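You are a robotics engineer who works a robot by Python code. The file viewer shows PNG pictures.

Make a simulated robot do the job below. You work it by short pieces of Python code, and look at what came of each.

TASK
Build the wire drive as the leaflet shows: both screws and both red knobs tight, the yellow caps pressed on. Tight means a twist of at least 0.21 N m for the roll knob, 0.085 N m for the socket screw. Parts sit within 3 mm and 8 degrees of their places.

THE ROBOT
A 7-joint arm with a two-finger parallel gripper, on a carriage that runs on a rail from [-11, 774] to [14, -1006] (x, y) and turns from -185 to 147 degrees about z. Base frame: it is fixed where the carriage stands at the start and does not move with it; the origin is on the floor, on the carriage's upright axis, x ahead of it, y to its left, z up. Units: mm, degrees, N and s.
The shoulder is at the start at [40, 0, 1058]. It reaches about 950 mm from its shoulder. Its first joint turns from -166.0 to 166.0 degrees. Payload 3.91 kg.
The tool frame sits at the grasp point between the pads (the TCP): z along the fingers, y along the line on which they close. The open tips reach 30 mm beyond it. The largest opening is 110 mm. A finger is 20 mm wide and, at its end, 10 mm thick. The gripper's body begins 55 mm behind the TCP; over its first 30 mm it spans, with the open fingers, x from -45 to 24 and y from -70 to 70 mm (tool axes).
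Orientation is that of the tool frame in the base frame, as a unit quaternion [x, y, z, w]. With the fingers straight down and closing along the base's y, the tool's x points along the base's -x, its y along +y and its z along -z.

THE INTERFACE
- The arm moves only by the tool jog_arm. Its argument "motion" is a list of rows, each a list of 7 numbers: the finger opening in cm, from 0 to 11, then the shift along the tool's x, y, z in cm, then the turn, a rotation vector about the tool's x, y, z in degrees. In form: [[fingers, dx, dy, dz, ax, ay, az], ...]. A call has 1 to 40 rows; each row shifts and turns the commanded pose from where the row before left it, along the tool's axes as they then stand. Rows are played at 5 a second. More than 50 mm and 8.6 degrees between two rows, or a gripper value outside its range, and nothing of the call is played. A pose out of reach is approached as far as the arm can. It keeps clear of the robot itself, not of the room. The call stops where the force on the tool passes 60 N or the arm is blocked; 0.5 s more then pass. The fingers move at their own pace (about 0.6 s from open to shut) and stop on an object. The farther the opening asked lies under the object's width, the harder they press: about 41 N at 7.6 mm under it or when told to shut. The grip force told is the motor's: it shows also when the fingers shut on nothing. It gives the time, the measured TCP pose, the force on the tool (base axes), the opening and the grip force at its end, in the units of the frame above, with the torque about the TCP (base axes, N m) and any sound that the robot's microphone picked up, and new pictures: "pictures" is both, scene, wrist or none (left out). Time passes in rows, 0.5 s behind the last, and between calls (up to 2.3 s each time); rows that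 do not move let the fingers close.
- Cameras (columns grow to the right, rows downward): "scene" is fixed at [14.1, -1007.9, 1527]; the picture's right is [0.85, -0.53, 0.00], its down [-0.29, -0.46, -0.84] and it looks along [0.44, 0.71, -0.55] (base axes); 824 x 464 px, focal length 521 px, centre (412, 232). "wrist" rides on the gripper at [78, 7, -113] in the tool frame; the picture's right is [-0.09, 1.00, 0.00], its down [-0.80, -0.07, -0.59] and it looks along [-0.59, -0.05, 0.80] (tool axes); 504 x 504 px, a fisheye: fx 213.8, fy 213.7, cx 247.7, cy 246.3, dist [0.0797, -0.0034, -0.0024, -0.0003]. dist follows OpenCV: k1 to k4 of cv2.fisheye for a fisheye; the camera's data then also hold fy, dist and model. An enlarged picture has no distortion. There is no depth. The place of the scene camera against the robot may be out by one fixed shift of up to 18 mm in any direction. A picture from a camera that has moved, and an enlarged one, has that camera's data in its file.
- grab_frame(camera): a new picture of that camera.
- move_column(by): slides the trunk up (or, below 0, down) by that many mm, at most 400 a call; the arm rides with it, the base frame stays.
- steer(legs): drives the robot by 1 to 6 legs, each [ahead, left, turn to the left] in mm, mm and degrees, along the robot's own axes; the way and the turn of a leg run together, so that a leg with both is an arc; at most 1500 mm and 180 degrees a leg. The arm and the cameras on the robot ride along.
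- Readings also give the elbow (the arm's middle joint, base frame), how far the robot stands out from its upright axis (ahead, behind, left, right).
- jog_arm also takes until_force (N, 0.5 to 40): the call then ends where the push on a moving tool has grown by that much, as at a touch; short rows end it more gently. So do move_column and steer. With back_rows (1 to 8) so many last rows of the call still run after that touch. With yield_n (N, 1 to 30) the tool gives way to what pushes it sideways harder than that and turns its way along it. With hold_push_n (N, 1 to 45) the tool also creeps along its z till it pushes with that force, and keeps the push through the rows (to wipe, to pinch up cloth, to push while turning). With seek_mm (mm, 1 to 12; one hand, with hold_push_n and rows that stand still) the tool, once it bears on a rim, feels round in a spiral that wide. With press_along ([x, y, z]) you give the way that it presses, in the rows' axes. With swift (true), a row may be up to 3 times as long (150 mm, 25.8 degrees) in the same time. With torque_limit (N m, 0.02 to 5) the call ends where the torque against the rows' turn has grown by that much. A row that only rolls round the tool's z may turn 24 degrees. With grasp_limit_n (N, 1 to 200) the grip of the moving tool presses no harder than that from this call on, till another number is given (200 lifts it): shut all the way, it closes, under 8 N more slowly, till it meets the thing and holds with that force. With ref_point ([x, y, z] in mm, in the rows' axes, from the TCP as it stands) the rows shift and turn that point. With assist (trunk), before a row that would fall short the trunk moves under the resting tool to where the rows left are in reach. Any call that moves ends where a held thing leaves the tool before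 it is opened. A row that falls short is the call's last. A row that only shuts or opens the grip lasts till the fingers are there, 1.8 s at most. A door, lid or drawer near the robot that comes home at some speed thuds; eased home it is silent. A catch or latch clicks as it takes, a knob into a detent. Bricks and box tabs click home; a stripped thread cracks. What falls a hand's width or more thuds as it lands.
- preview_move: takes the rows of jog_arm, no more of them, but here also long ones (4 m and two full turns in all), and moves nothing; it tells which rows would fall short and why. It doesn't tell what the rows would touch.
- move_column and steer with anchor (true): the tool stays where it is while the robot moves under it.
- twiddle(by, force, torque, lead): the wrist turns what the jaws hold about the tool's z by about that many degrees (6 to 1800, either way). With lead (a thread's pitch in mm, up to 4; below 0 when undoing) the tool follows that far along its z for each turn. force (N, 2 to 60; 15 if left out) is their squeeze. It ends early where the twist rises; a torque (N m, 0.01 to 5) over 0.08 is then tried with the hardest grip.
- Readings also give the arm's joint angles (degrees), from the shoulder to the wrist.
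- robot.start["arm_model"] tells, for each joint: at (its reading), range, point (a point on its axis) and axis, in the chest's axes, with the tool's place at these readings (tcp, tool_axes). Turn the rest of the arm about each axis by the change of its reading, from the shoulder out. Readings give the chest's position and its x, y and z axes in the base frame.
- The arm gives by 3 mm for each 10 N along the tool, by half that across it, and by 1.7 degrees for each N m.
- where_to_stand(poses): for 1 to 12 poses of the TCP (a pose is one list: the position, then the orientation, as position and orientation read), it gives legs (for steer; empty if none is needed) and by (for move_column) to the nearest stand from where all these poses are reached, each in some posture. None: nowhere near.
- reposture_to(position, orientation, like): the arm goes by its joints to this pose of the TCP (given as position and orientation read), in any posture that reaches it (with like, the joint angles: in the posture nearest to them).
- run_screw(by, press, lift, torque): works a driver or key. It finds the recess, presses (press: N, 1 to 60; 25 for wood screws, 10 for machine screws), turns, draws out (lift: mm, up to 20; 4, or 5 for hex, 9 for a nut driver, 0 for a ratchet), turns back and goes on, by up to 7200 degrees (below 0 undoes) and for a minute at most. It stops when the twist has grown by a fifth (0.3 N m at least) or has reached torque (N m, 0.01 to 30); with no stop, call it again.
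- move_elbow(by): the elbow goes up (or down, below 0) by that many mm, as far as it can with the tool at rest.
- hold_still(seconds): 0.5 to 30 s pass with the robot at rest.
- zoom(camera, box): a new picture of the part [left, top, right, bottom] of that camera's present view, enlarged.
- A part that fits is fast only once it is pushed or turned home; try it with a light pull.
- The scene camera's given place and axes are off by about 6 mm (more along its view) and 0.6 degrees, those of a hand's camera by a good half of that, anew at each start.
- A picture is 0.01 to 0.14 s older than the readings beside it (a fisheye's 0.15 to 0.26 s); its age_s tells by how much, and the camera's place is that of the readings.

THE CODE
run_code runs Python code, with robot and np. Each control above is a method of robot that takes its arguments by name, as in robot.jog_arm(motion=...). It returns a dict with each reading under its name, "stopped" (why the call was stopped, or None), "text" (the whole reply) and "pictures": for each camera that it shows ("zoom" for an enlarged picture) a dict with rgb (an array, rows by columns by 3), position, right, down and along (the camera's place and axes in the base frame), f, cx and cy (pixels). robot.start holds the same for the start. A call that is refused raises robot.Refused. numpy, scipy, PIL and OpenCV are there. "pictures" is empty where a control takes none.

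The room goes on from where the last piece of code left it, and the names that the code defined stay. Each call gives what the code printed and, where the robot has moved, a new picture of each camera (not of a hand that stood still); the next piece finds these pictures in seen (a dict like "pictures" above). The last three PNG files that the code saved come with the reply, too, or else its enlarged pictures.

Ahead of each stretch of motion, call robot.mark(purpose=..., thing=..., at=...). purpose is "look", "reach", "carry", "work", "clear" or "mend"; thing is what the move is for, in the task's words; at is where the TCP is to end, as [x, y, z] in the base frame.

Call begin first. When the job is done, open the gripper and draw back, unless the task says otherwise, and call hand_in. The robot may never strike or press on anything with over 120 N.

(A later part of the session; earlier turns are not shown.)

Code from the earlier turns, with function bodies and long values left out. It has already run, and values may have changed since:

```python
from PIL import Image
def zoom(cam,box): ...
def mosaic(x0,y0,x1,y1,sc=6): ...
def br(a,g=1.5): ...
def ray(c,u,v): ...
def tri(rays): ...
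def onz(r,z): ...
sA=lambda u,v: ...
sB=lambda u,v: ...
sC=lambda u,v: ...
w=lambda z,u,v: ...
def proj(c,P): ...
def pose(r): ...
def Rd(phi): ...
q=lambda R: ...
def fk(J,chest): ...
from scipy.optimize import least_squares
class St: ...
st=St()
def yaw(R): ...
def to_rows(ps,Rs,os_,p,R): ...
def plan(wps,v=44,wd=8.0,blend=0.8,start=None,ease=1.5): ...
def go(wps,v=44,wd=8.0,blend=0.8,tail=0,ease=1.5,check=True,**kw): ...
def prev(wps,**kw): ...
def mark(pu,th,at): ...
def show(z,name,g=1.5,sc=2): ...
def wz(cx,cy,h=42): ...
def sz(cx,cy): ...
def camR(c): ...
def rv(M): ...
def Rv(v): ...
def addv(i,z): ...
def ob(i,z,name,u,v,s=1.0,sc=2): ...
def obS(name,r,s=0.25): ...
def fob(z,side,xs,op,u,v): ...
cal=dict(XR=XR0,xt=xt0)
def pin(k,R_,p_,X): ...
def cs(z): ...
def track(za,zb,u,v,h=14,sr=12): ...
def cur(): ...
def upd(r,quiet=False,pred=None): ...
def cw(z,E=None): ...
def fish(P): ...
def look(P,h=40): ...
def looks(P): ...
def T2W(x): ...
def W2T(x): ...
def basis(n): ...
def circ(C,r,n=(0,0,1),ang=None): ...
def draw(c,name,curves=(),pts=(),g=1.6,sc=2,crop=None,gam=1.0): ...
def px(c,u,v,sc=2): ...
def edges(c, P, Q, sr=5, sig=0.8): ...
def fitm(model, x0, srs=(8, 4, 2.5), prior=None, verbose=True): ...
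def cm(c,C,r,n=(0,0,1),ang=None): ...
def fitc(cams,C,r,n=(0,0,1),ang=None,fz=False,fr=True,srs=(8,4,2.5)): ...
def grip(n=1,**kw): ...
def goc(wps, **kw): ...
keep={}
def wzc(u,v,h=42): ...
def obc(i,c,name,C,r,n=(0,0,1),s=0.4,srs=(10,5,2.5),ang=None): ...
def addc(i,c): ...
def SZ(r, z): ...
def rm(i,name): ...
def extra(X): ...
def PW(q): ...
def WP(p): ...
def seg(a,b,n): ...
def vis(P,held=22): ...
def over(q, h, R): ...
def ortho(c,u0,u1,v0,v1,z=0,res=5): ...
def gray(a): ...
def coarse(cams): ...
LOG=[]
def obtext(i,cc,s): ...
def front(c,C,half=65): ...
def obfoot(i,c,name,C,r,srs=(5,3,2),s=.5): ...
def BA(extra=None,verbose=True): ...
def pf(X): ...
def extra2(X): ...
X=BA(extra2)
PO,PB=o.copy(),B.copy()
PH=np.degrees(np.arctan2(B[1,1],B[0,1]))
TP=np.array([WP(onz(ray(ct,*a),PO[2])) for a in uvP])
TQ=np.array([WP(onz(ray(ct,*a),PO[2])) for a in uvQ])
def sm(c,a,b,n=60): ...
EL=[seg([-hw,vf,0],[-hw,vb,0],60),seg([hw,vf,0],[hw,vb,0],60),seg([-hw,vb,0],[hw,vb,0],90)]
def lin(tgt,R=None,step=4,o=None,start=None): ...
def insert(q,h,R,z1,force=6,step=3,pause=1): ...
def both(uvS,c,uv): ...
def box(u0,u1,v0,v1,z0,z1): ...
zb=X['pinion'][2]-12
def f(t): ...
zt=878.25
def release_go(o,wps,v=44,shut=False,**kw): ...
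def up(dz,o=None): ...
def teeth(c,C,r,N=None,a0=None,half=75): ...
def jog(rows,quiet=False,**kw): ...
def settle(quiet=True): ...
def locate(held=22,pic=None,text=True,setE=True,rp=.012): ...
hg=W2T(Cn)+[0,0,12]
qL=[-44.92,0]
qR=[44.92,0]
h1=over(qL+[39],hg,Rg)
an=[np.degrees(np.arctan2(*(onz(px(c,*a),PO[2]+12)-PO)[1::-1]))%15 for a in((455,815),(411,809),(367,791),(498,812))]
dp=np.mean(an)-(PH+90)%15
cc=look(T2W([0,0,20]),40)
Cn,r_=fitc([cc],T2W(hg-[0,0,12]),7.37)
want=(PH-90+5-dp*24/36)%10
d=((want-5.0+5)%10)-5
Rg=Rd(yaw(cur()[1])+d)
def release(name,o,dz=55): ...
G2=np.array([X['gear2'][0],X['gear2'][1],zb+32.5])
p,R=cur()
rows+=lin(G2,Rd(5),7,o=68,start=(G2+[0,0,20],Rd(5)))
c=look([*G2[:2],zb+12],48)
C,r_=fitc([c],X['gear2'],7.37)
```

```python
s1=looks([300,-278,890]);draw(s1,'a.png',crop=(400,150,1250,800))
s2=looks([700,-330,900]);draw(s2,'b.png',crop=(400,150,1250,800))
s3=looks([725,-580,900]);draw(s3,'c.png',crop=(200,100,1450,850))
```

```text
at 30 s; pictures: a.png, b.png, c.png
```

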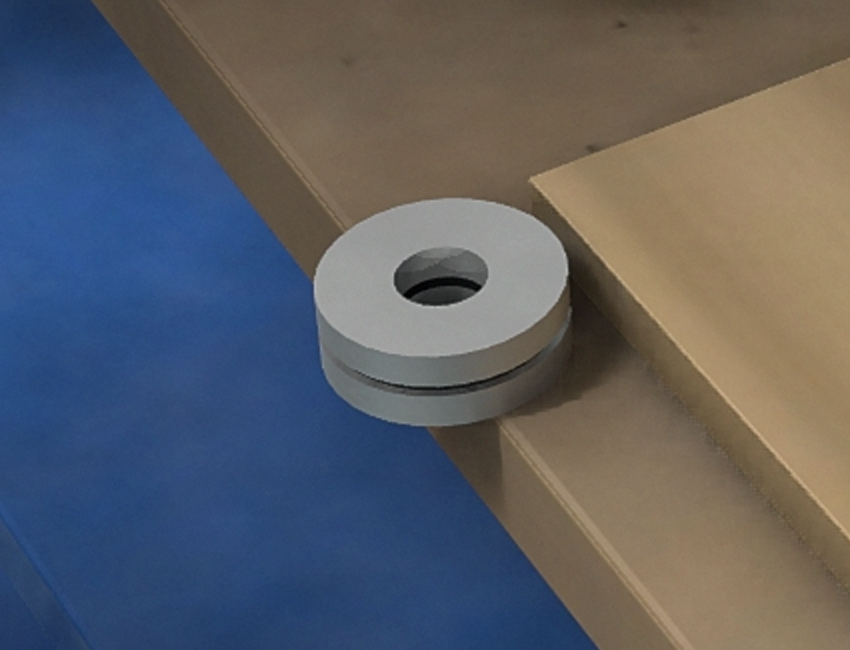

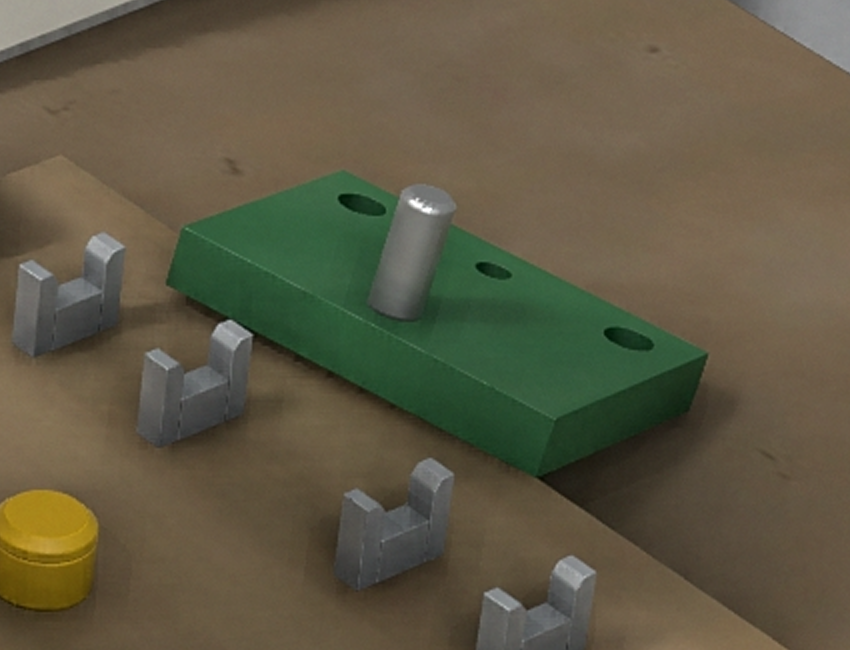

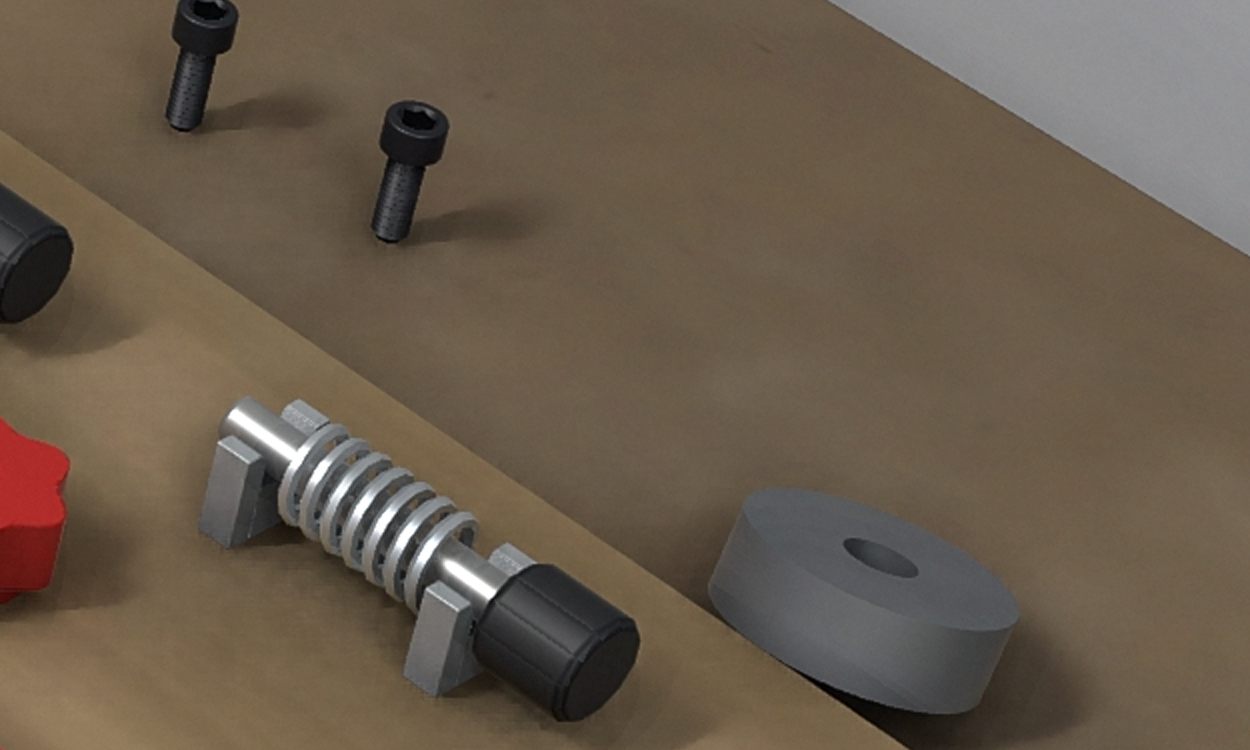

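```python
C0=onz(px(s1,841,426),zt+14)
x=fitm(lambda x:[cm(s1,x[:3],x[3]),cm(s1,x[:3],x[4]),cm(s1,x[:3]-[0,0,x[5]],x[3],ang=front(s1,C0,70))],np.r_[C0,19.7,7.3,14],prior=[50,50,1e-3,3,3,3])
ea,eb=onz(px(s1,400+165,150+5),zt),onz(px(s1,400+690,150+648),zt);d=(eb-ea)/np.linalg.norm(eb-ea);print(ea,eb,np.cross(d,x[:3]-ea)[2])
GR1=x[:3].copy()
```

```text
fit [ 305.23 -273.06  892.25   19.95    7.35   14.  ] med res 0.05 out 0.00
[ 302.33 -164.6   878.25] [ 306.45 -356.92  878.25] 0.5808109991622388
at 30 s; pictures: none, as the robot has not moved
```

```python
def watch():
    s1=looks(GR1);x=fitm(lambda x:[cm(s1,x[:3],19.95,(x[3],x[4],1)),cm(s1,x[:3],7.35,(x[3],x[4],1))],np.r_[GR1,0,0],prior=[50,50,1e-3,1,1],srs=(4,2),verbose=False);print('roll moved',np.round(x[:3]-GR1,3).tolist(),'tilt',np.degrees(x[3:]))
watch()
mark('reach','black gear',cur()[0]);grip(2)
c=look(T2W([0,0,20.5]),48);Cn,r_=fitc([c],C,7.38);hg=W2T(Cn)+[0,0,12];t_=teeth(c,Cn,26.6,36,half=45);ph=t_[1]-yaw(cur()[1]);print(hg,t_,ph)
want=(PH+90+5-dp*24/36)%10
phi=85+((want-ph-85+5)%10-5);print(phi);Rg=Rd(phi)
mark('carry','black gear',over(qR+[0],hg,Rg))
p,R=cur();h1=over(qR+[39],hg,Rg)
go([(p+[0,5,85],R,0),([465,-70,1022],Rd(phi-8),0),(h1+[0,0,20],Rg,0),(h1,Rg,0)],ease=2)
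settle();locate(held=30);print(WP(T2W(hg)));watch()
c=look(PW([15,0,12]),50);print(teeth(c,T2W(hg-[0,0,12]),26.6,36,half=45));Cn,r_=fitc([c],T2W(hg-[0,0,12]),7.37);print(W2T(Cn))
draw(c,'b.png',[circ(PW([0,0,12]),18.75),circ(T2W(hg-[0,0,12]),7.37)],g=2,gam=.8)
```

```text
roll moved [0.007, 0.014, 0.0] tilt [-0.15  0.11]
t 31.1 p [ 497.6  -324.37  922.43] (meas-pred [-0.09 -0.96 -0.26]) yaw 4.79 z-axis [-0.002, -0.001, -1.0] F [-1.4, -0.8, -0.2] T [-0.04, 0.01, 0.01] open 52.2 grip 40.9 stopped None
    mean force: [-0.01, 0.3, 0.26] | joint angles: [55.5, 41.5, 29.1, 92.7, -24.1, 52.3, -22.2] | joints allow a turn about the tool's z of: [250.0, -170.0]
    err [ 0.56 -1.57  0.91] [-0.08  0.21 -0.2 ]
fit [ 498.26 -324.48  902.23    7.38] med res 0.13 out 0.00
[-0.69 -0.14 32.19] (36, np.float64(0.34368589380104575), np.float64(1356.3163691487935)) -4.4480317603118715
88.85030962619737
t 34.7 p [456.97   4.51 998.06] (meas-pred [-0.21  1.43 -0.9 ]) yaw 88.66 z-axis [-0.003, 0.001, -1.0] F [-0.9, -0.3, -3.0] T [0.01, -0.01, 0.0] open 52.2 grip 40.4 stopped None
    joint angles: [49.7, 23.6, 59.9, 118.7, -25.8, 52.1, -64.1] | joints allow a turn about the tool's z of: [260.0, -140.0]
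    err [ 1.83  0.46 -0.19] [-0.01  0.38 -0.4 ]
mean F [0.15, 0.04, -2.01] T [0.0, 0.02, -0.01] err [ 1.84  0.18 -0.28] [ 0.01  0.43 -0.4 ]
locate [ 0.44 -1.11 -0.72  0.    0.    0.  ] ncc 0.98 med [(1, 0.16), (4, 0.13), (5, 0.04), (7, 0.18)]
[44.81  0.16 37.35]
roll moved [0.005, 0.014, 0.0] tilt [-0.14  0.11]
(36, np.float64(3.8913513571536495), np.float64(788.1426042093999))
fit [457.48   4.01 977.05   7.45] med res 0.08 out 0.00
[-0.69 -0.13 20.19]
at 35 s; pictures: scene, wrist, b.png
```

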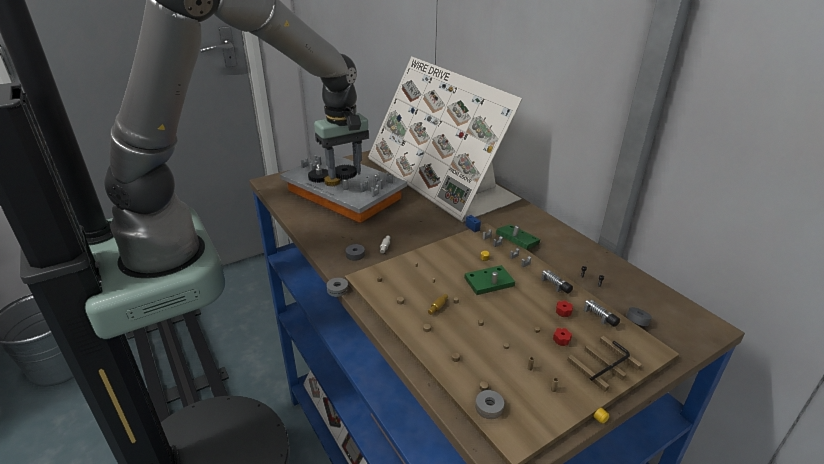

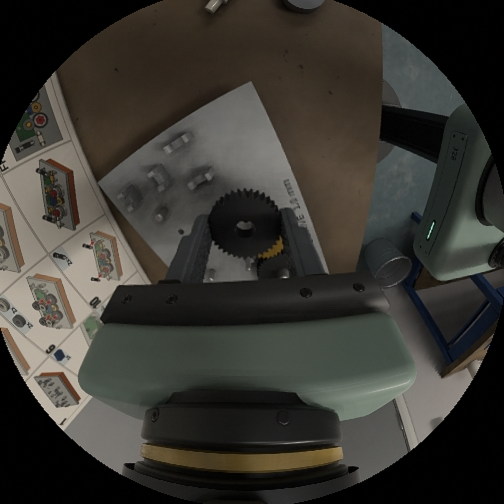

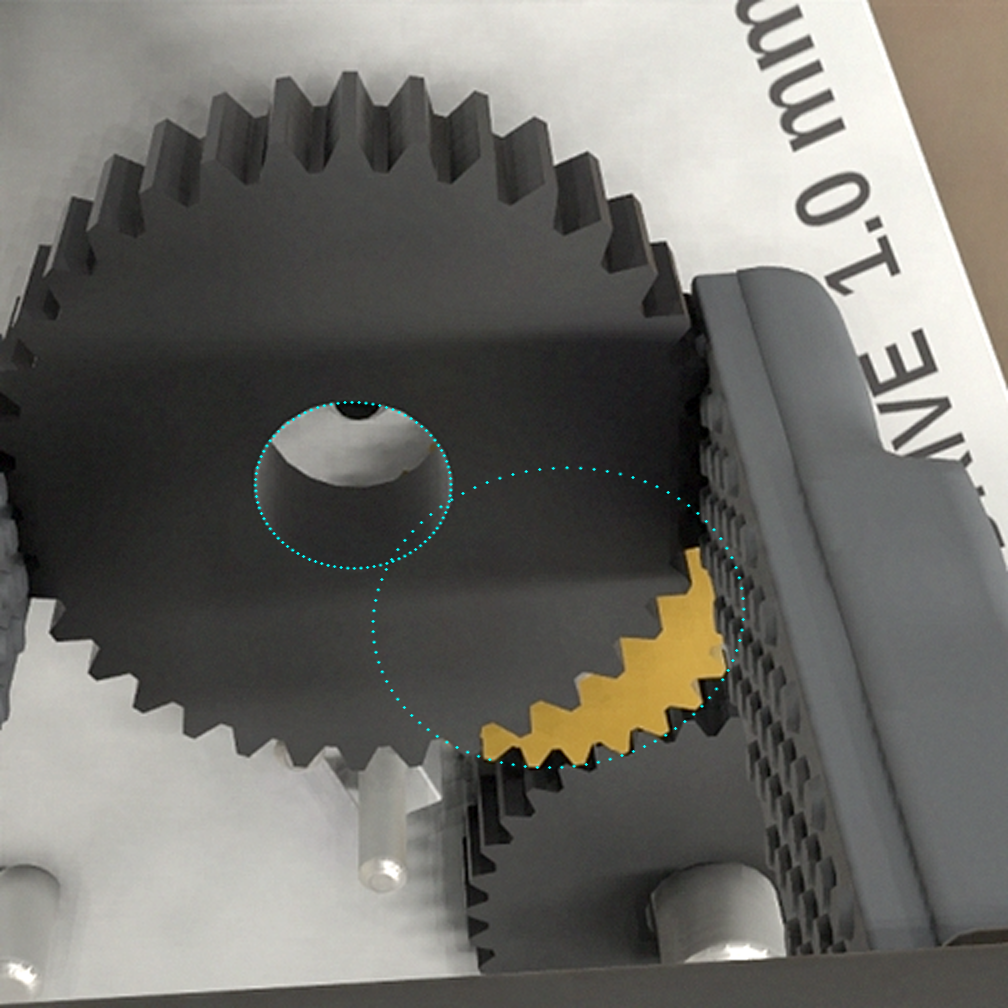

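```python
Rg=Rd(yaw(cur()[1])+0.4)
insert(qR,hg,Rg,-1.0,force=7,step=5)
settle();print(WP(T2W(hg)))
c=look(PW([25,0,12]),50);draw(c,'a.png',g=2,gam=.8,sc=1.5)
sg=looks([552,-430,905]);draw(sg,'b.png',crop=(350,150,1250,750))
draw(keep['green2'],'c.png')
```

```text
t 37.5 p [456.76   3.19 959.66] (meas-pred [-0.74  0.03  1.39]) yaw 89.16 z-axis [0.005, 0.001, -1.0] F [1.4, 3.0, -1.1] T [0.05, 0.0, 0.0] open 52.2 grip 40.8 stopped None
    joint angles: [46.0, 26.9, 55.6, 121.2, -30.7, 46.8, -60.7] | joints allow a turn about the tool's z of: [320.0, -140.0]
    err [ 1.26 -0.83  0.45] [ 0.09  0.12 -0.29]
held at [44.78 -0.2  -0.23]
mean F [1.45, 2.35, -1.5] T [0.1, -0.02, -0.01] err [ 1.21 -0.8   0.48] [ 0.07  0.17 -0.29]
[44.68 -0.44  0.17]
at 38 s; pictures: scene, wrist, a.png, b.png, c.png
```

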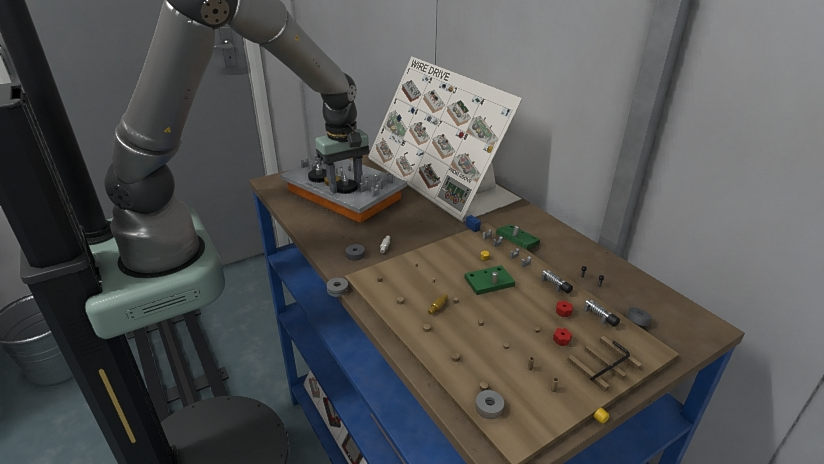

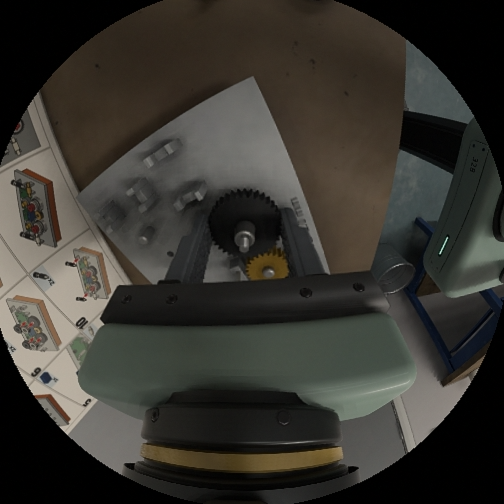

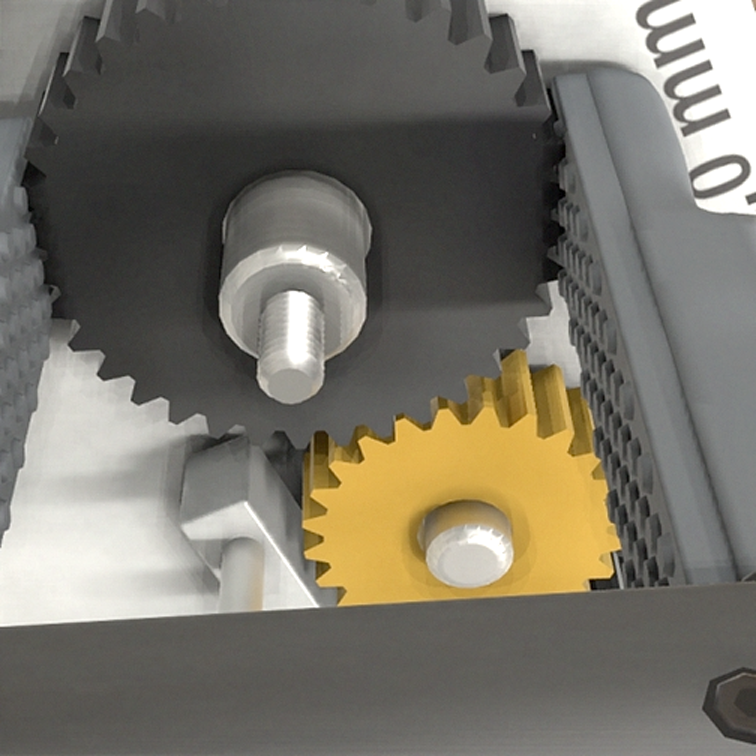

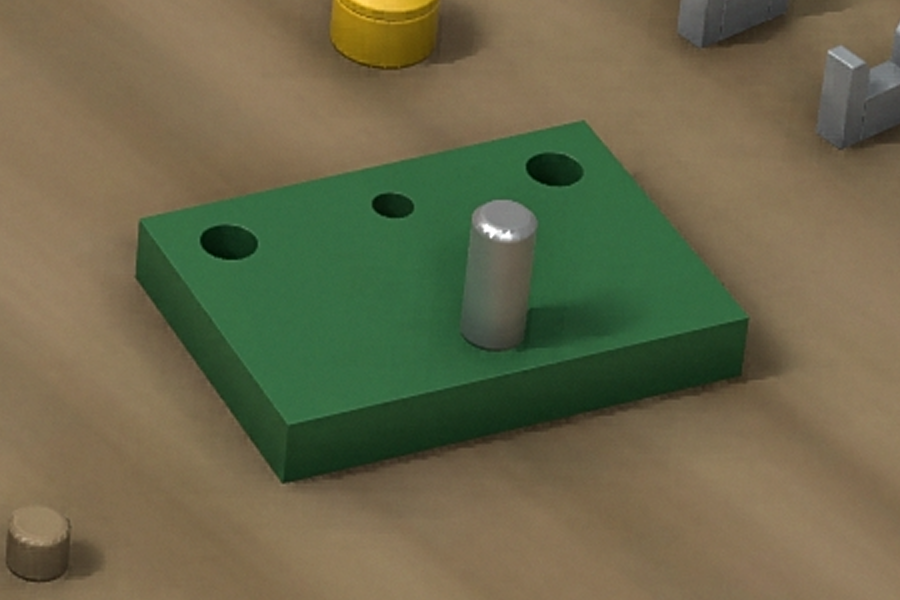

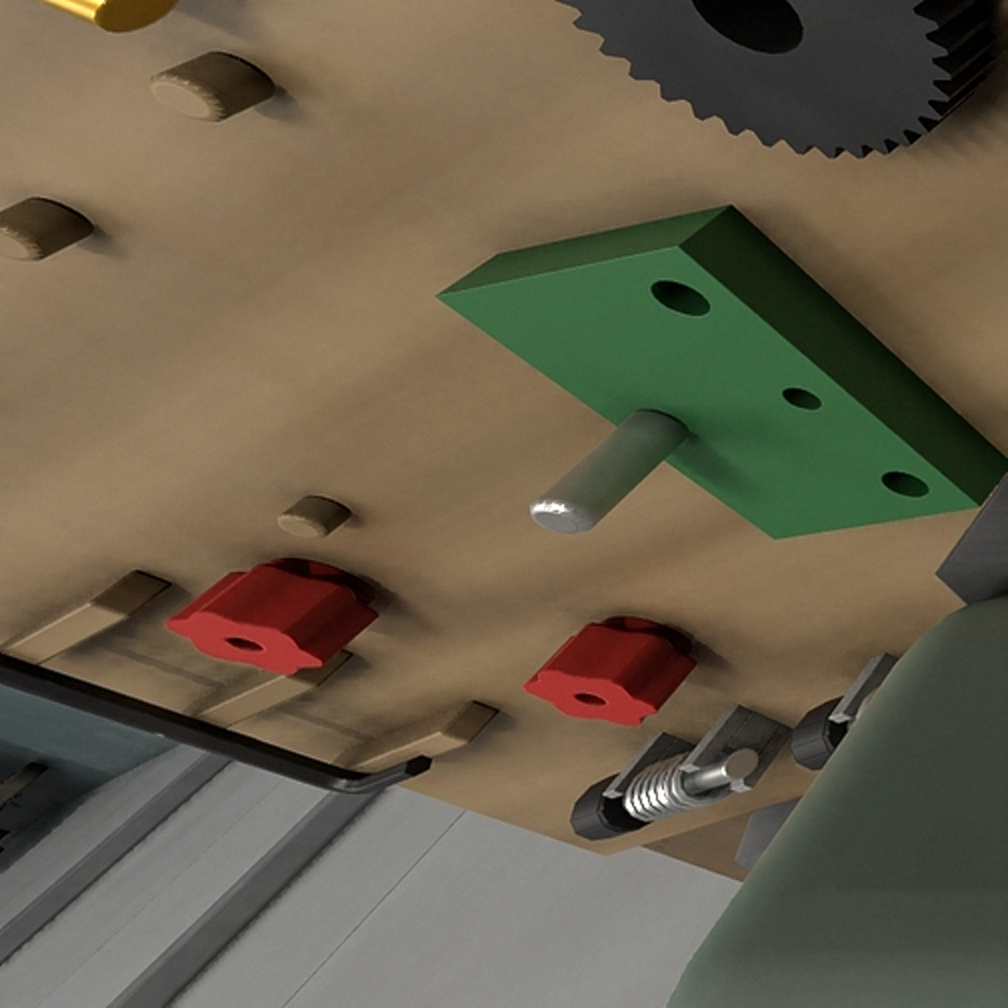

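```python
def Rz(a): return Rv([0,0,a])
GD=dict(L=40,bk=10,fr=46,d=28.7,rd=4.4,rs=3.3,pv=35,ph=24,t=12)
def gmodel(c,O,Rm,D,parts='all'):
    W=lambda q:O+np.array(q,float)@Rm.T;out=[];n=Rm[:,2]
    def ln(a,b,k=30): P,Q=seg(a,b,k);out.append((c,W(P),W(Q)))
    def ci(q,r,ang=None):
        ang=np.arange(0,360,8.) if ang is None else ang;out.append((c,W(circ(q,r,ang=ang)),W(circ(q,r,ang=ang+1))))
    L_,bk,fr=D['L'],D['bk'],D['fr'];cl=Rm.T@(c['position']-O)
    cs_=[(-L_,-fr),(L_,-fr),(L_,bk),(-L_,bk)]
    for i in range(4):
        a,b=cs_[i],cs_[(i+1)%4];ln([*a,0],[*b,0])
    for i,visb in enumerate(D.get('vis',[0,0,0,0])):
        a,b=cs_[i],cs_[(i+1)%4]
        if visb: ln([*a,-D['t']],[*b,-D['t']])
    ci([-D['d'],0,0],D['rd']);ci([D['d'],0,0],D['rd']);ci([0,0,0],D['rs'])
    if parts=='all':
        a0=D.get('a0',0);ci([0,-D['pv'],0],5,a0+np.arange(-80,81,8.))
    return out
za=zb+12
hl,hr,hc=[onz(px(sg,350+u,150+v),za) for u,v in((229,242),(554,169),(392,205))];th=np.degrees(np.arctan2(*(hr-hl)[1::-1]));print(hc,th,np.linalg.norm(hr-hl))
ks=['L','bk','fr','d','rd','rs','pv','t'];a0=np.degrees(np.arctan2(*(sg['position']-hc)[1::-1]))-th
mk=lambda x:{**GD,**dict(zip(ks,x[3:])),'vis':[1,0,0,1],'a0':a0}
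x=fitm(lambda x:gmodel(sg,np.r_[x[:2],za],Rz(x[2]),mk(x)),np.r_[hc[:2],th,[GD[k] for k in ks]],srs=(10,5,3,2))
GD.update({k:v for k,v in zip(ks,x[3:])});O2=np.r_[x[:2],za];R2=Rz(x[2]);post2=O2+R2@[0,-GD['pv'],0];print(post2)
draw(sg,'a.png',[m[1] for m in gmodel(sg,O2,R2,mk(x))]+[circ(post2+[0,0,26],3.6)],crop=(350,150,1250,750))
s2=looks([700,-330,900]);draw(s2,'b.png',crop=(400,150,1250,800))
```

```text
[ 560.98 -398.34  902.23] -11.536906667475133 58.05804728863145
fit [ 560.96 -398.43  -11.71   40.02   10.35   44.57   29.03    4.49    3.28   34.26   11.63] med res 0.09 out 0.02
[ 554.01 -431.98  902.23]
at 38 s; pictures: a.png, b.png
```

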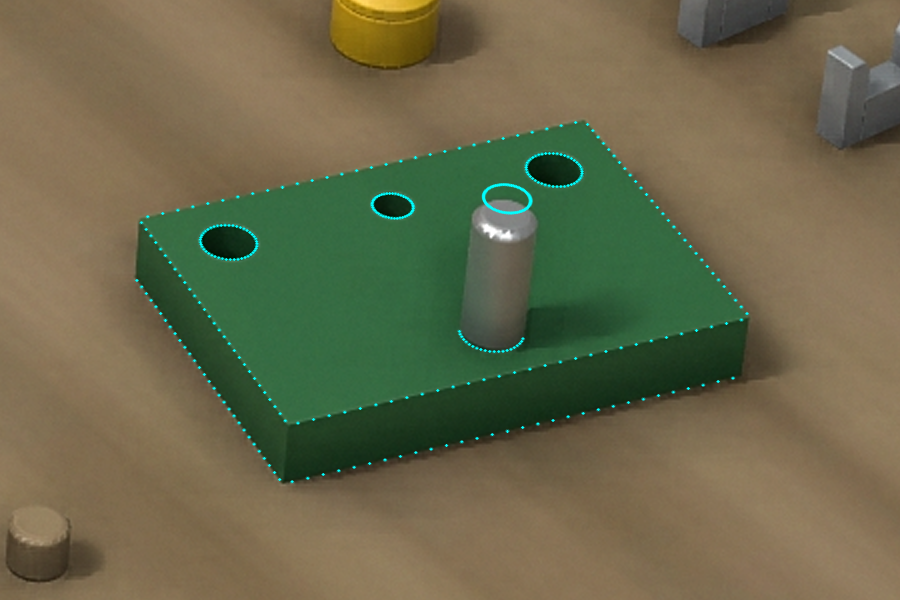

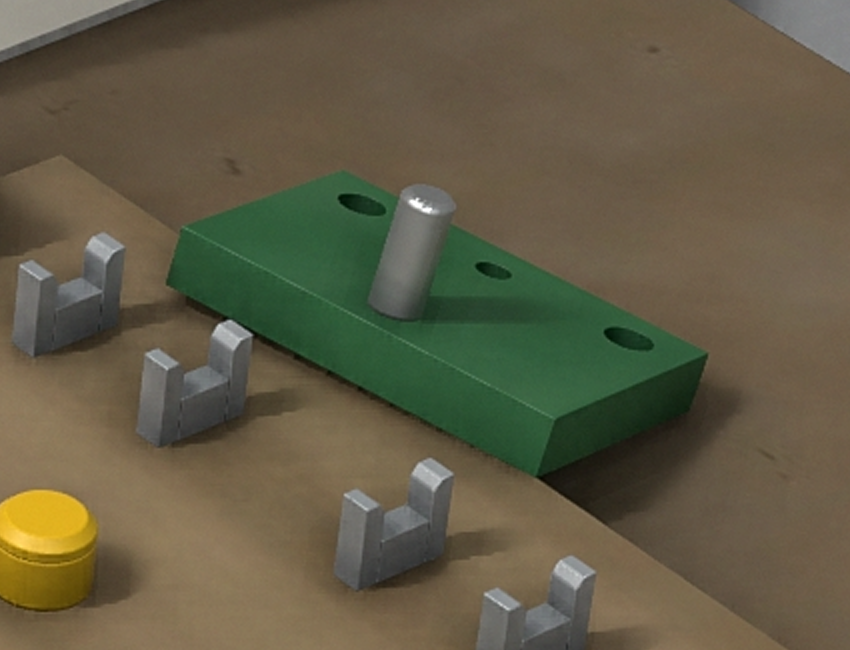

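```python
release('black gear',62)
phi=np.degrees(np.arctan2(R2[1,1],R2[0,1]));Tg=post2+[0,0,32.5];p,R=cur();print(phi)
mark('reach','green plate',Tg)
def approach(wps,tg,R,o,dz=20,step=7,v=42):
    rows,_=plan(wps+[(tg-R[:,2]*(dz+25),R,o),(tg-R[:,2]*dz,R,o)],v=v,ease=2)
    rows+=lin(tg,R,step,o=o,start=(tg-R[:,2]*dz,R));assert len(rows)<=40;return rows
rows=approach([(p+[0,0,62],R,62),([535,-350,1020],Rd(phi),26)],Tg,Rd(phi),26)
print(robot.preview_move(motion=rows)['text'])
jog(rows);settle()
def gfit(cams,O,Rm,D,free6=False,mask=True,srs=(8,4,2.5),prior=None):
    def model(x):
        O_=O+x[:3];R_=Rv(x[3:])@Rm;out=[]
        for c,ms in zip(cams,masks):
            for (cc,P,Q),m in zip(gmodel(c,O_,R_,D,'nopost'),ms):
                if m.sum()>2: out.append((cc,P[m],Q[m]))
        return out
    masks=[[(vis(P,0) if 'E' in c else np.ones(len(P),bool)) for _,P,Q in gmodel(c,O,Rm,D,'nopost')] for c in cams]
    x=fitm(model,np.zeros(6),srs,prior=prior or ([20,20,20,20,20,20] if free6 else [20,20,1e-3,1e-3,1e-3,20]))
    return O+x[:3],Rv(x[3:])@Rm,[m[1] for m in model(x)]
c=look(O2+R2@[0,-22,0],72);Oa,Ra,cv=gfit([c],O2,R2,GD);print(W2T(Oa+Ra@[0,-GD['pv'],0]));draw(c,'a.png',cv)
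```

```text
78.2927671999075
every row is in reach
t 42.5 p [ 555.93 -432.5   936.51] (meas-pred [ 1.92 -0.52  1.78]) yaw 78.65 z-axis [-0.002, 0.001, -1.0] F [-0.8, 0.3, -0.2] T [0.0, 0.02, 0.03] open 26.8 grip 0.0 stopped None
    joint angles: [59.5, 60.2, 42.7, 60.3, -38.2, 72.1, -99.9] | joints allow a turn about the tool's z of: [300.0, -80.0]
    err [ 0.72 -2.12  1.12] [0.12 0.27 0.06]
mean F [-0.24, 0.07, -0.06] T [0.03, 0.0, 0.03] err [ 0.7  -2.1   1.62] [0.09 0.2  0.05]
fit [ 0.07  0.06 -0.   -0.    0.    0.11] med res 0.23 out 0.13
[-0.18  1.83 34.62]
at 43 s; pictures: scene, wrist, a.png
```

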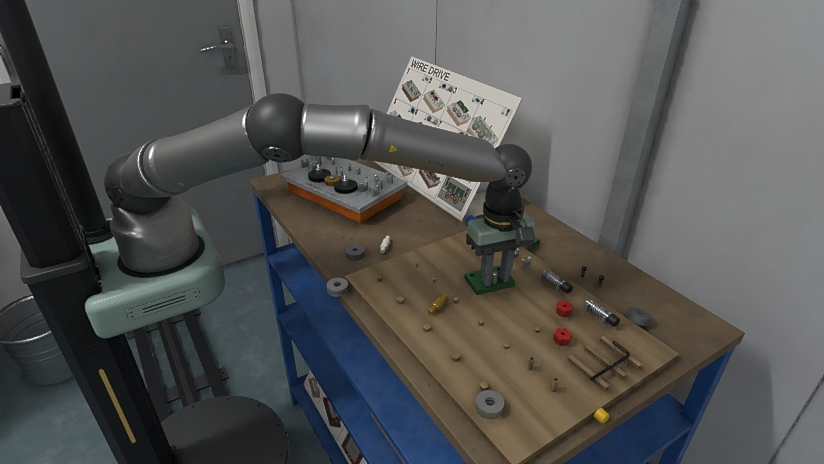

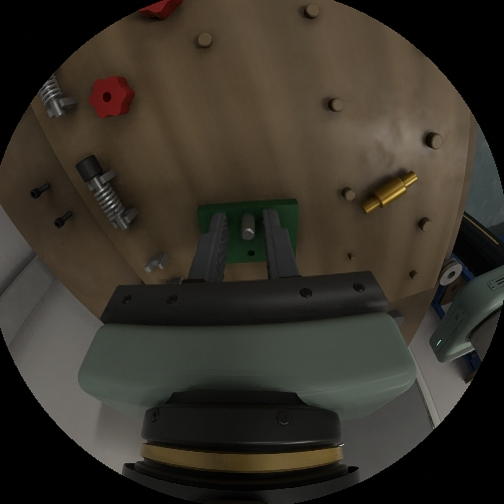

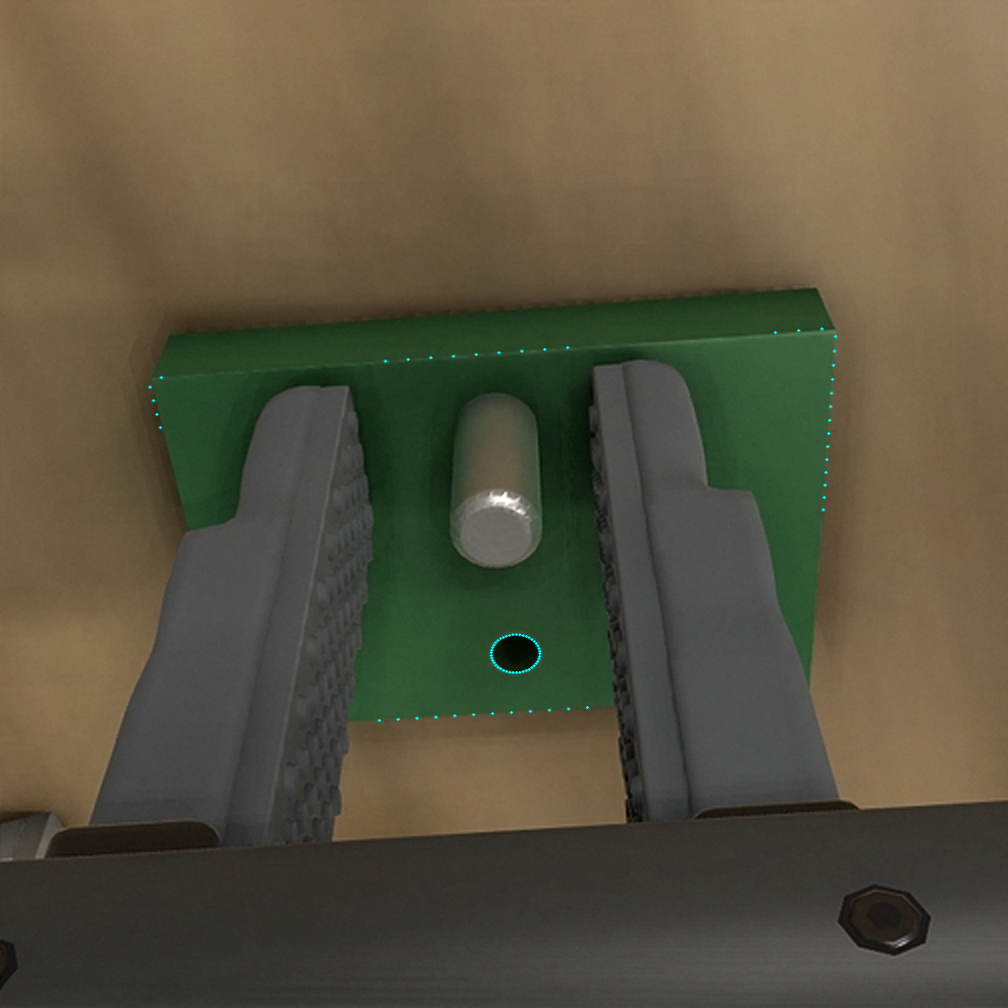

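```python
keep['scr']=wzc(52,205,36);keep['spr1']=wzc(105,192,48);keep['knob1']=wzc(112,97,36);keep['brass2']=wzc(390,192,42)
def nudge_grip(d,o=None,**kw):
    o=st.open if o is None else o
    return jog([[o/10,d[0]/10,d[1]/10,d[2]/10,0,0,0],[o/10,0,0,0,0,0,0],[0]*7,[0]*7],**kw)
mark('reach','green plate',T2W([0,1.8,1.5]))
nudge_grip([0,1.8,1.5],20)
c=look(O2+R2@[0,-22,0],72);Oa,Ra,cv=gfit([c],Oa,Ra,GD);p,R=cur();hO=R.T@(Oa-p);hR=R.T@Ra;print(hO,hR)
def place_pose(qO,Rw,hO,hR):
    Rt=Rw@hR.T;return PW(qO)-Rt@hO,Rt
pt,Rt=place_pose([-44.92,75.44,12+34],PB,hO,hR);print(pt,yaw(Rt))
mark('carry','green plate',pt-[0,0,34])
go([(p+[-3,5,85],R,0),([505,0,1032],Rd(30),0),(pt+[0,0,18],Rt,0),(pt,Rt,0)],ease=2)
settle();locate(held=0,pic='b.png')
p,R=cur();c=look(T2W([-15,0,33]),72);Oa,Ra,cv=gfit([c],T2W(hO),R@hR,GD);print(WP(Oa),rv(Ra@PB.T));draw(c,'a.png',cv)
```

```text
t 44.2 p [ 554.13 -432.8   934.57] (meas-pred [-0.04 -1.06 -1.24]) yaw 78.61 z-axis [-0.0, 0.0, -1.0] F [-0.4, 0.2, 0.5] T [0.07, 0.07, 0.05] open 9.0 grip 41.7 stopped None
    mean force: [-0.25, -0.14, -0.03] | joint angles: [59.7, 60.0, 42.7, 61.0, -38.2, 71.6, -99.7] | joints allow a turn about the tool's z of: [300.0, -80.0]
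    err [ 0.66 -3.16  0.23] [0.09 0.17 0.01]
fit [ 0.43 -0.75 -0.    0.   -0.    0.05] med res 0.31 out 0.22
[-34.46  -0.55  32.34] [[ 0. -1. -0.]
 [-1. -0.  0.]
 [-0.  0. -1.]]
[ 464.63  102.74 1006.03] 20.34100364922463
t 48.1 p [ 465.22  105.25 1002.99] (meas-pred [ 0.59  2.51 -3.04]) yaw 20.22 z-axis [-0.001, -0.002, -1.0] F [0.3, 0.2, -1.7] T [-0.02, -0.01, 0.01] open 9.0 grip 40.9 stopped None
    joint angles: [23.7, 21.1, 44.8, 114.4, -18.9, 52.0, 10.7] | joints allow a turn about the tool's z of: [180.0, -220.0]
    err [ 1.34 -0.4  -1.26] [-0.02  0.25 -0.11]
mean F [0.24, -0.14, -1.3] T [0.02, 0.05, 0.0] err [ 1.64 -0.62 -1.06] [-0.03  0.25 -0.04]
locate [ 0.33 -0.21  0.75 -0.    0.    0.01] ncc 0.99 med [(0, 0.08), (1, 0.06), (2, 0.05), (3, 0.39), (4, 0.49), (5, 0.29), (6, 0.26), (7, 0.3)]
fit [-0.2   0.1  -0.    0.   -0.   -0.51] med res 0.53 out 0.20
[-46.64  77.01  43.77] [-0.12  0.08 -0.56]
at 49 s; pictures: scene, wrist, b.png, a.png
```

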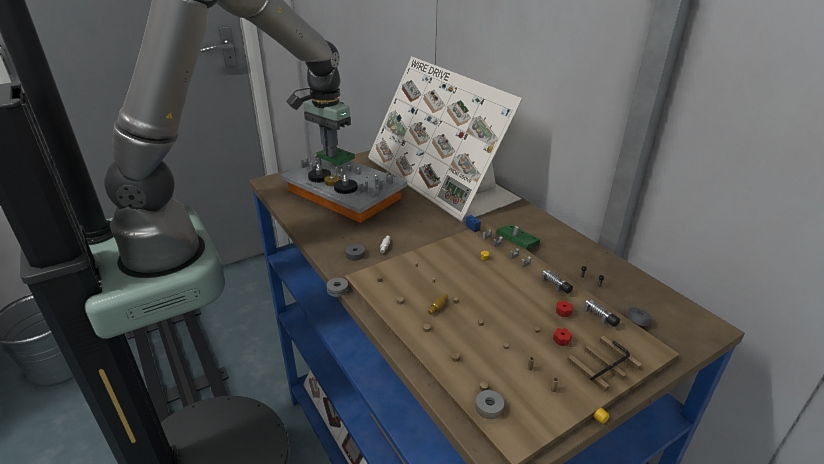

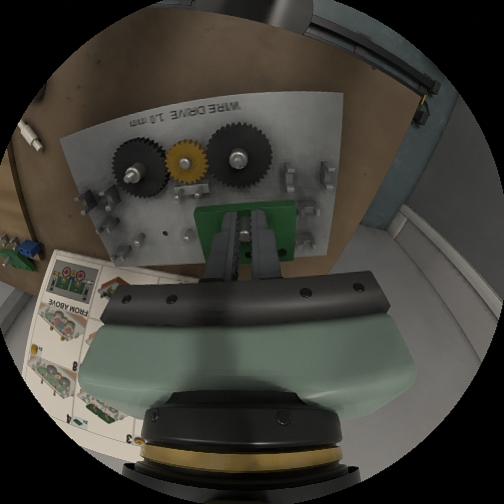

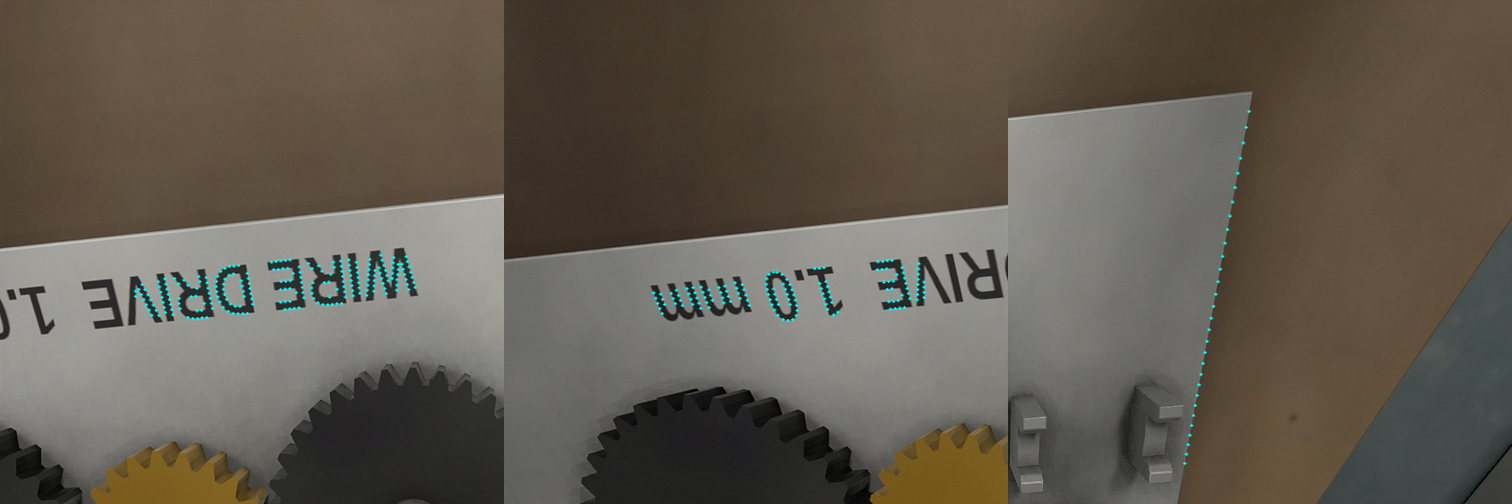

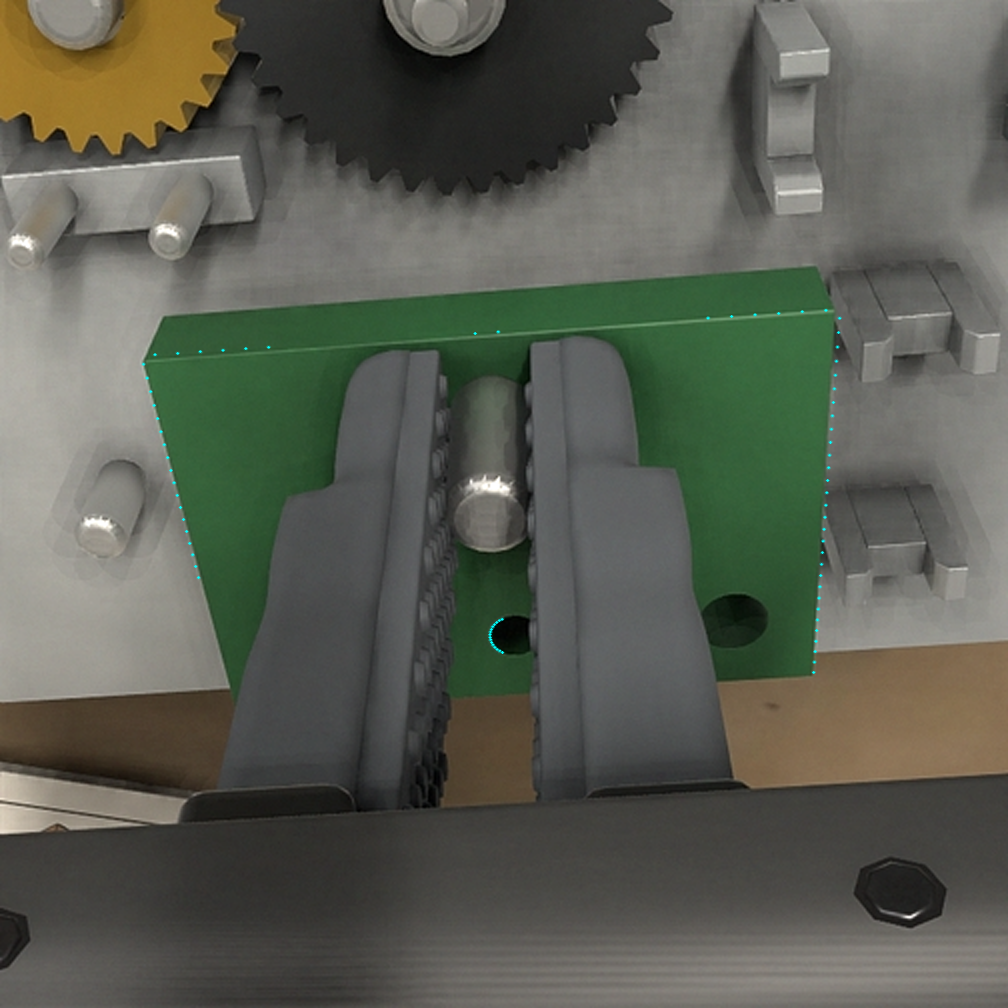

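```python
def vis(P,held=22):
    p,R=cur();a=cal['xt'];b=(P-p)@R;ok=np.ones(len(P),bool);op=st.r['opening']/2
    for t in np.linspace(0,1,240):
        x=a+(b-a)*t;X_,Y_,Z_=x.T
        ok&=~((X_<26)&(X_>-60)&(np.abs(Y_)<80)&(Z_<-53))
        ok&=~((np.abs(X_)<11)&(np.abs(Y_)>op-.8)&(np.abs(Y_)<op+np.where(Z_<9,16.5,11.5))&(Z_<30.5))
        if held: ok&=~((np.hypot(X_,Y_)<held)&(Z_<36)&(Z_>15))
    return ok
def svis(P,c):
    p,R=cur();a=R.T@(c['position']-p);b=(P-p)@R;ok=np.ones(len(P),bool);op=st.r['opening']/2;d=a-b;d/=np.linalg.norm(d,axis=1)[:,None]
    for t in np.arange(0,260,1.):
        X_,Y_,Z_=(b+d*t).T
        ok&=~((X_<26)&(X_>-47)&(np.abs(Y_)<72)&(Z_<-53))
        ok&=~((np.abs(X_)<11)&(np.abs(Y_)>op-.8)&(np.abs(Y_)<op+np.where(Z_<9,16.5,11.5))&(Z_<30.5))
    return ok
def gfit(cams,O,Rm,D,free6=False,srs=(6,3,2),prior=None):
    Ds=[]
    for c in cams:
        l=Rm.T@(c['position']-O);Ds.append({**D,'vis':[l[1]<-D['fr']-15,l[0]>D['L']+15,l[1]>D['bk']+15,l[0]<-D['L']-15]})
    masks=[[(vis(P,0) if 'E' in c else svis(P,c)) for _,P,Q in gmodel(c,O,Rm,D_,'nopost')] for c,D_ in zip(cams,Ds)]
    def model(x):
        O_=O+x[:3];R_=Rv(x[3:])@Rm;out=[]
        for c,ms,D_ in zip(cams,masks,Ds):
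            for (cc,P,Q),m in zip(gmodel(c,O_,R_,D_,'nopost'),ms):
                if m.sum()>2: out.append((cc,P[m],Q[m]))
        return out
    x=fitm(model,np.zeros(6),srs,prior=prior or ([20,20,20,20,20,20] if free6 else [20,20,1e-3,1e-3,1e-3,20]))
    return O+x[:3],Rv(x[3:])@Rm,[[m[1] for m in model(x) if m[0] is c] for c in cams]
s_=looks(Oa)
Ob,Rb,cv=gfit([c],Oa,Ra,GD,True);print('wrist only',WP(Ob),rv(Rb@PB.T))
Ob,Rb,cv=gfit([s_],Oa,Ra,GD,True,prior=[20,20,.3,20,20,20]);print('scene only',WP(Ob),rv(Rb@PB.T))
Ob,Rb,cv=gfit([c,s_],Oa,Ra,GD,True);print('both',WP(Ob),rv(Rb@PB.T))
draw(c,'a.png',cv[0],crop=(100,230,900,750));draw(s_,'b.png',cv[1],crop=(450,250,1150,750))
```

```text
fit [ 0.73  0.31 -1.04  0.01 -0.11  0.52] med res 0.11 out 0.04
wrist only [-46.68  77.8   42.73] [-0.12 -0.03 -0.05]
fit [ 0.08 -0.31 -0.04 -0.15 -0.05  0.73] med res 0.12 out 0.00
scene only [-46.32  76.98  43.73] [-0.28  0.03  0.16]
fit [ 0.39  0.18 -0.37 -0.24 -0.11  0.48] med res 0.18 out 0.06
both [-46.67  77.45  43.4 ] [-0.36 -0.03 -0.08]
at 49 s; pictures: a.png, b.png
```

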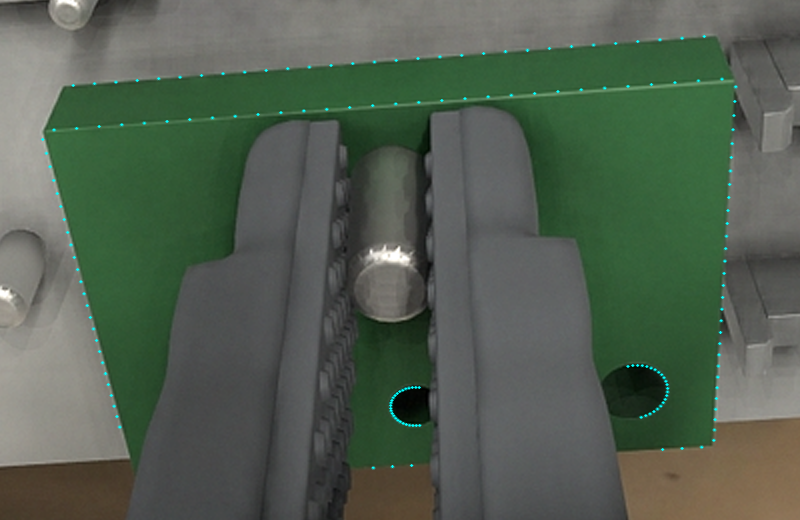

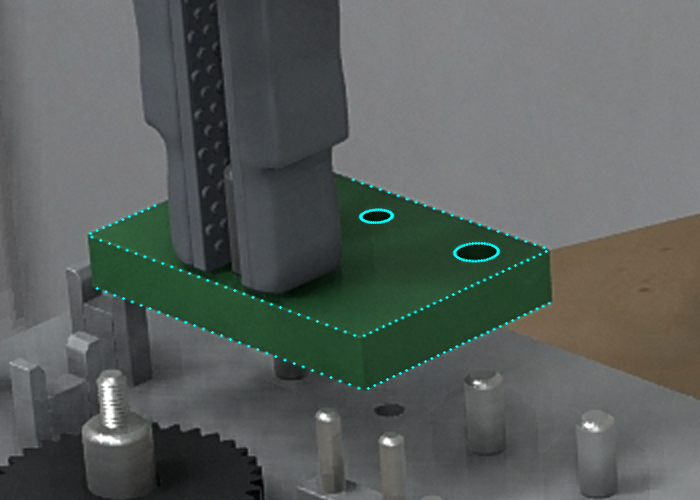

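```python
p,R=cur();hO=R.T@(Ob+PB@[.07,-.1,0]-p);hR=R.T@Rb
pt,Rt=place_pose([-44.92,75.44,12],PB,hO,hR)
insert([-44.92,75.44],hO,Rt,12-1.2,force=8,step=5)
settle();locate(held=0);print(WP(T2W(hO)))
s_=looks(T2W(hO));draw(s_,'b.png',crop=(450,250,1150,750))
s2=looks([700,-330,900])
za_=[onz(px(s2,400+u,150+v),900) for u,v in((361,204),(629,338),(493,270))];th=np.degrees(np.arctan2(*(za_[1]-za_[0])[1::-1]))
R1=Rz(th)@Rv([-12,0,0]);O1=za_[2]
best=[]
for z0 in(888,892,896):
    O1=onz(px(s2,893,420),z0);a,b,cv=gfit([s2],O1,R1,GD,True,srs=(10,6,3,2));print(a,rv(Rz(-th)@b),b[:,2])
O1,R1=a,b;draw(s2,'a.png',cv[0],crop=(400,150,1250,800))
print('corners z',[(O1+R1@[sx*40,y,-12]).round(1) for sx in(-1,1) for y in(10.35,-44.57)])
```

```text
t 50.7 p [464.68 101.99 973.36] (meas-pred [ 0.1  -0.42  2.14]) yaw 20.32 z-axis [0.004, 0.001, -1.0] F [-0.3, -0.4, 1.9] T [-0.09, 0.02, -0.04] open 9.0 grip 40.8 stopped None
    joint angles: [22.1, 23.6, 42.5, 116.8, -21.6, 47.2, 12.5] | joints allow a turn about the tool's z of: [180.0, -220.0]
    err [ 1.83 -1.19  1.77] [-0.22 -0.06 -0.08]
held at [-44.31  75.52  13.08]
mean F [-0.04, 0.09, 1.82] T [-0.06, -0.01, 0.01] err [ 1.87 -1.15  1.77] [-0.17 -0.05 -0.09]
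locate [-0.59 -0.07 -0.96  0.01  0.    0.  ] ncc 0.99 med [(0, 0.11), (1, 0.11), (2, 0.3), (3, 0.1), (4, 0.25), (5, 0.19)]
[-44.5   74.98  12.13]
fit [-7.41 -7.22  6.36  2.54  1.01  3.39] med res 0.16 out 0.01
[ 726.82 -319.05  894.36] [-12.5    2.32   3.66] [0.22 0.01 0.98]
fit [-2.85 -2.81  2.39  2.54  1.01  3.39] med res 0.15 out 0.01
[ 726.78 -319.09  894.39] [-12.5    2.32   3.66] [0.22 0.01 0.98]
fit [ 1.68  1.57 -1.55  2.53  1.01  3.38] med res 0.15 out 0.01
[ 726.71 -319.16  894.45] [-12.5    2.32   3.65] [0.22 0.01 0.98]
corners z [array([ 723.8, -278. ,  882.4]), array([ 672. , -291.9,  894.2]), array([ 743.8, -355.3,  878.6]), array([ 692.1, -369.3,  890.4])]
at 51 s; pictures: scene, wrist, b.png, a.png
```

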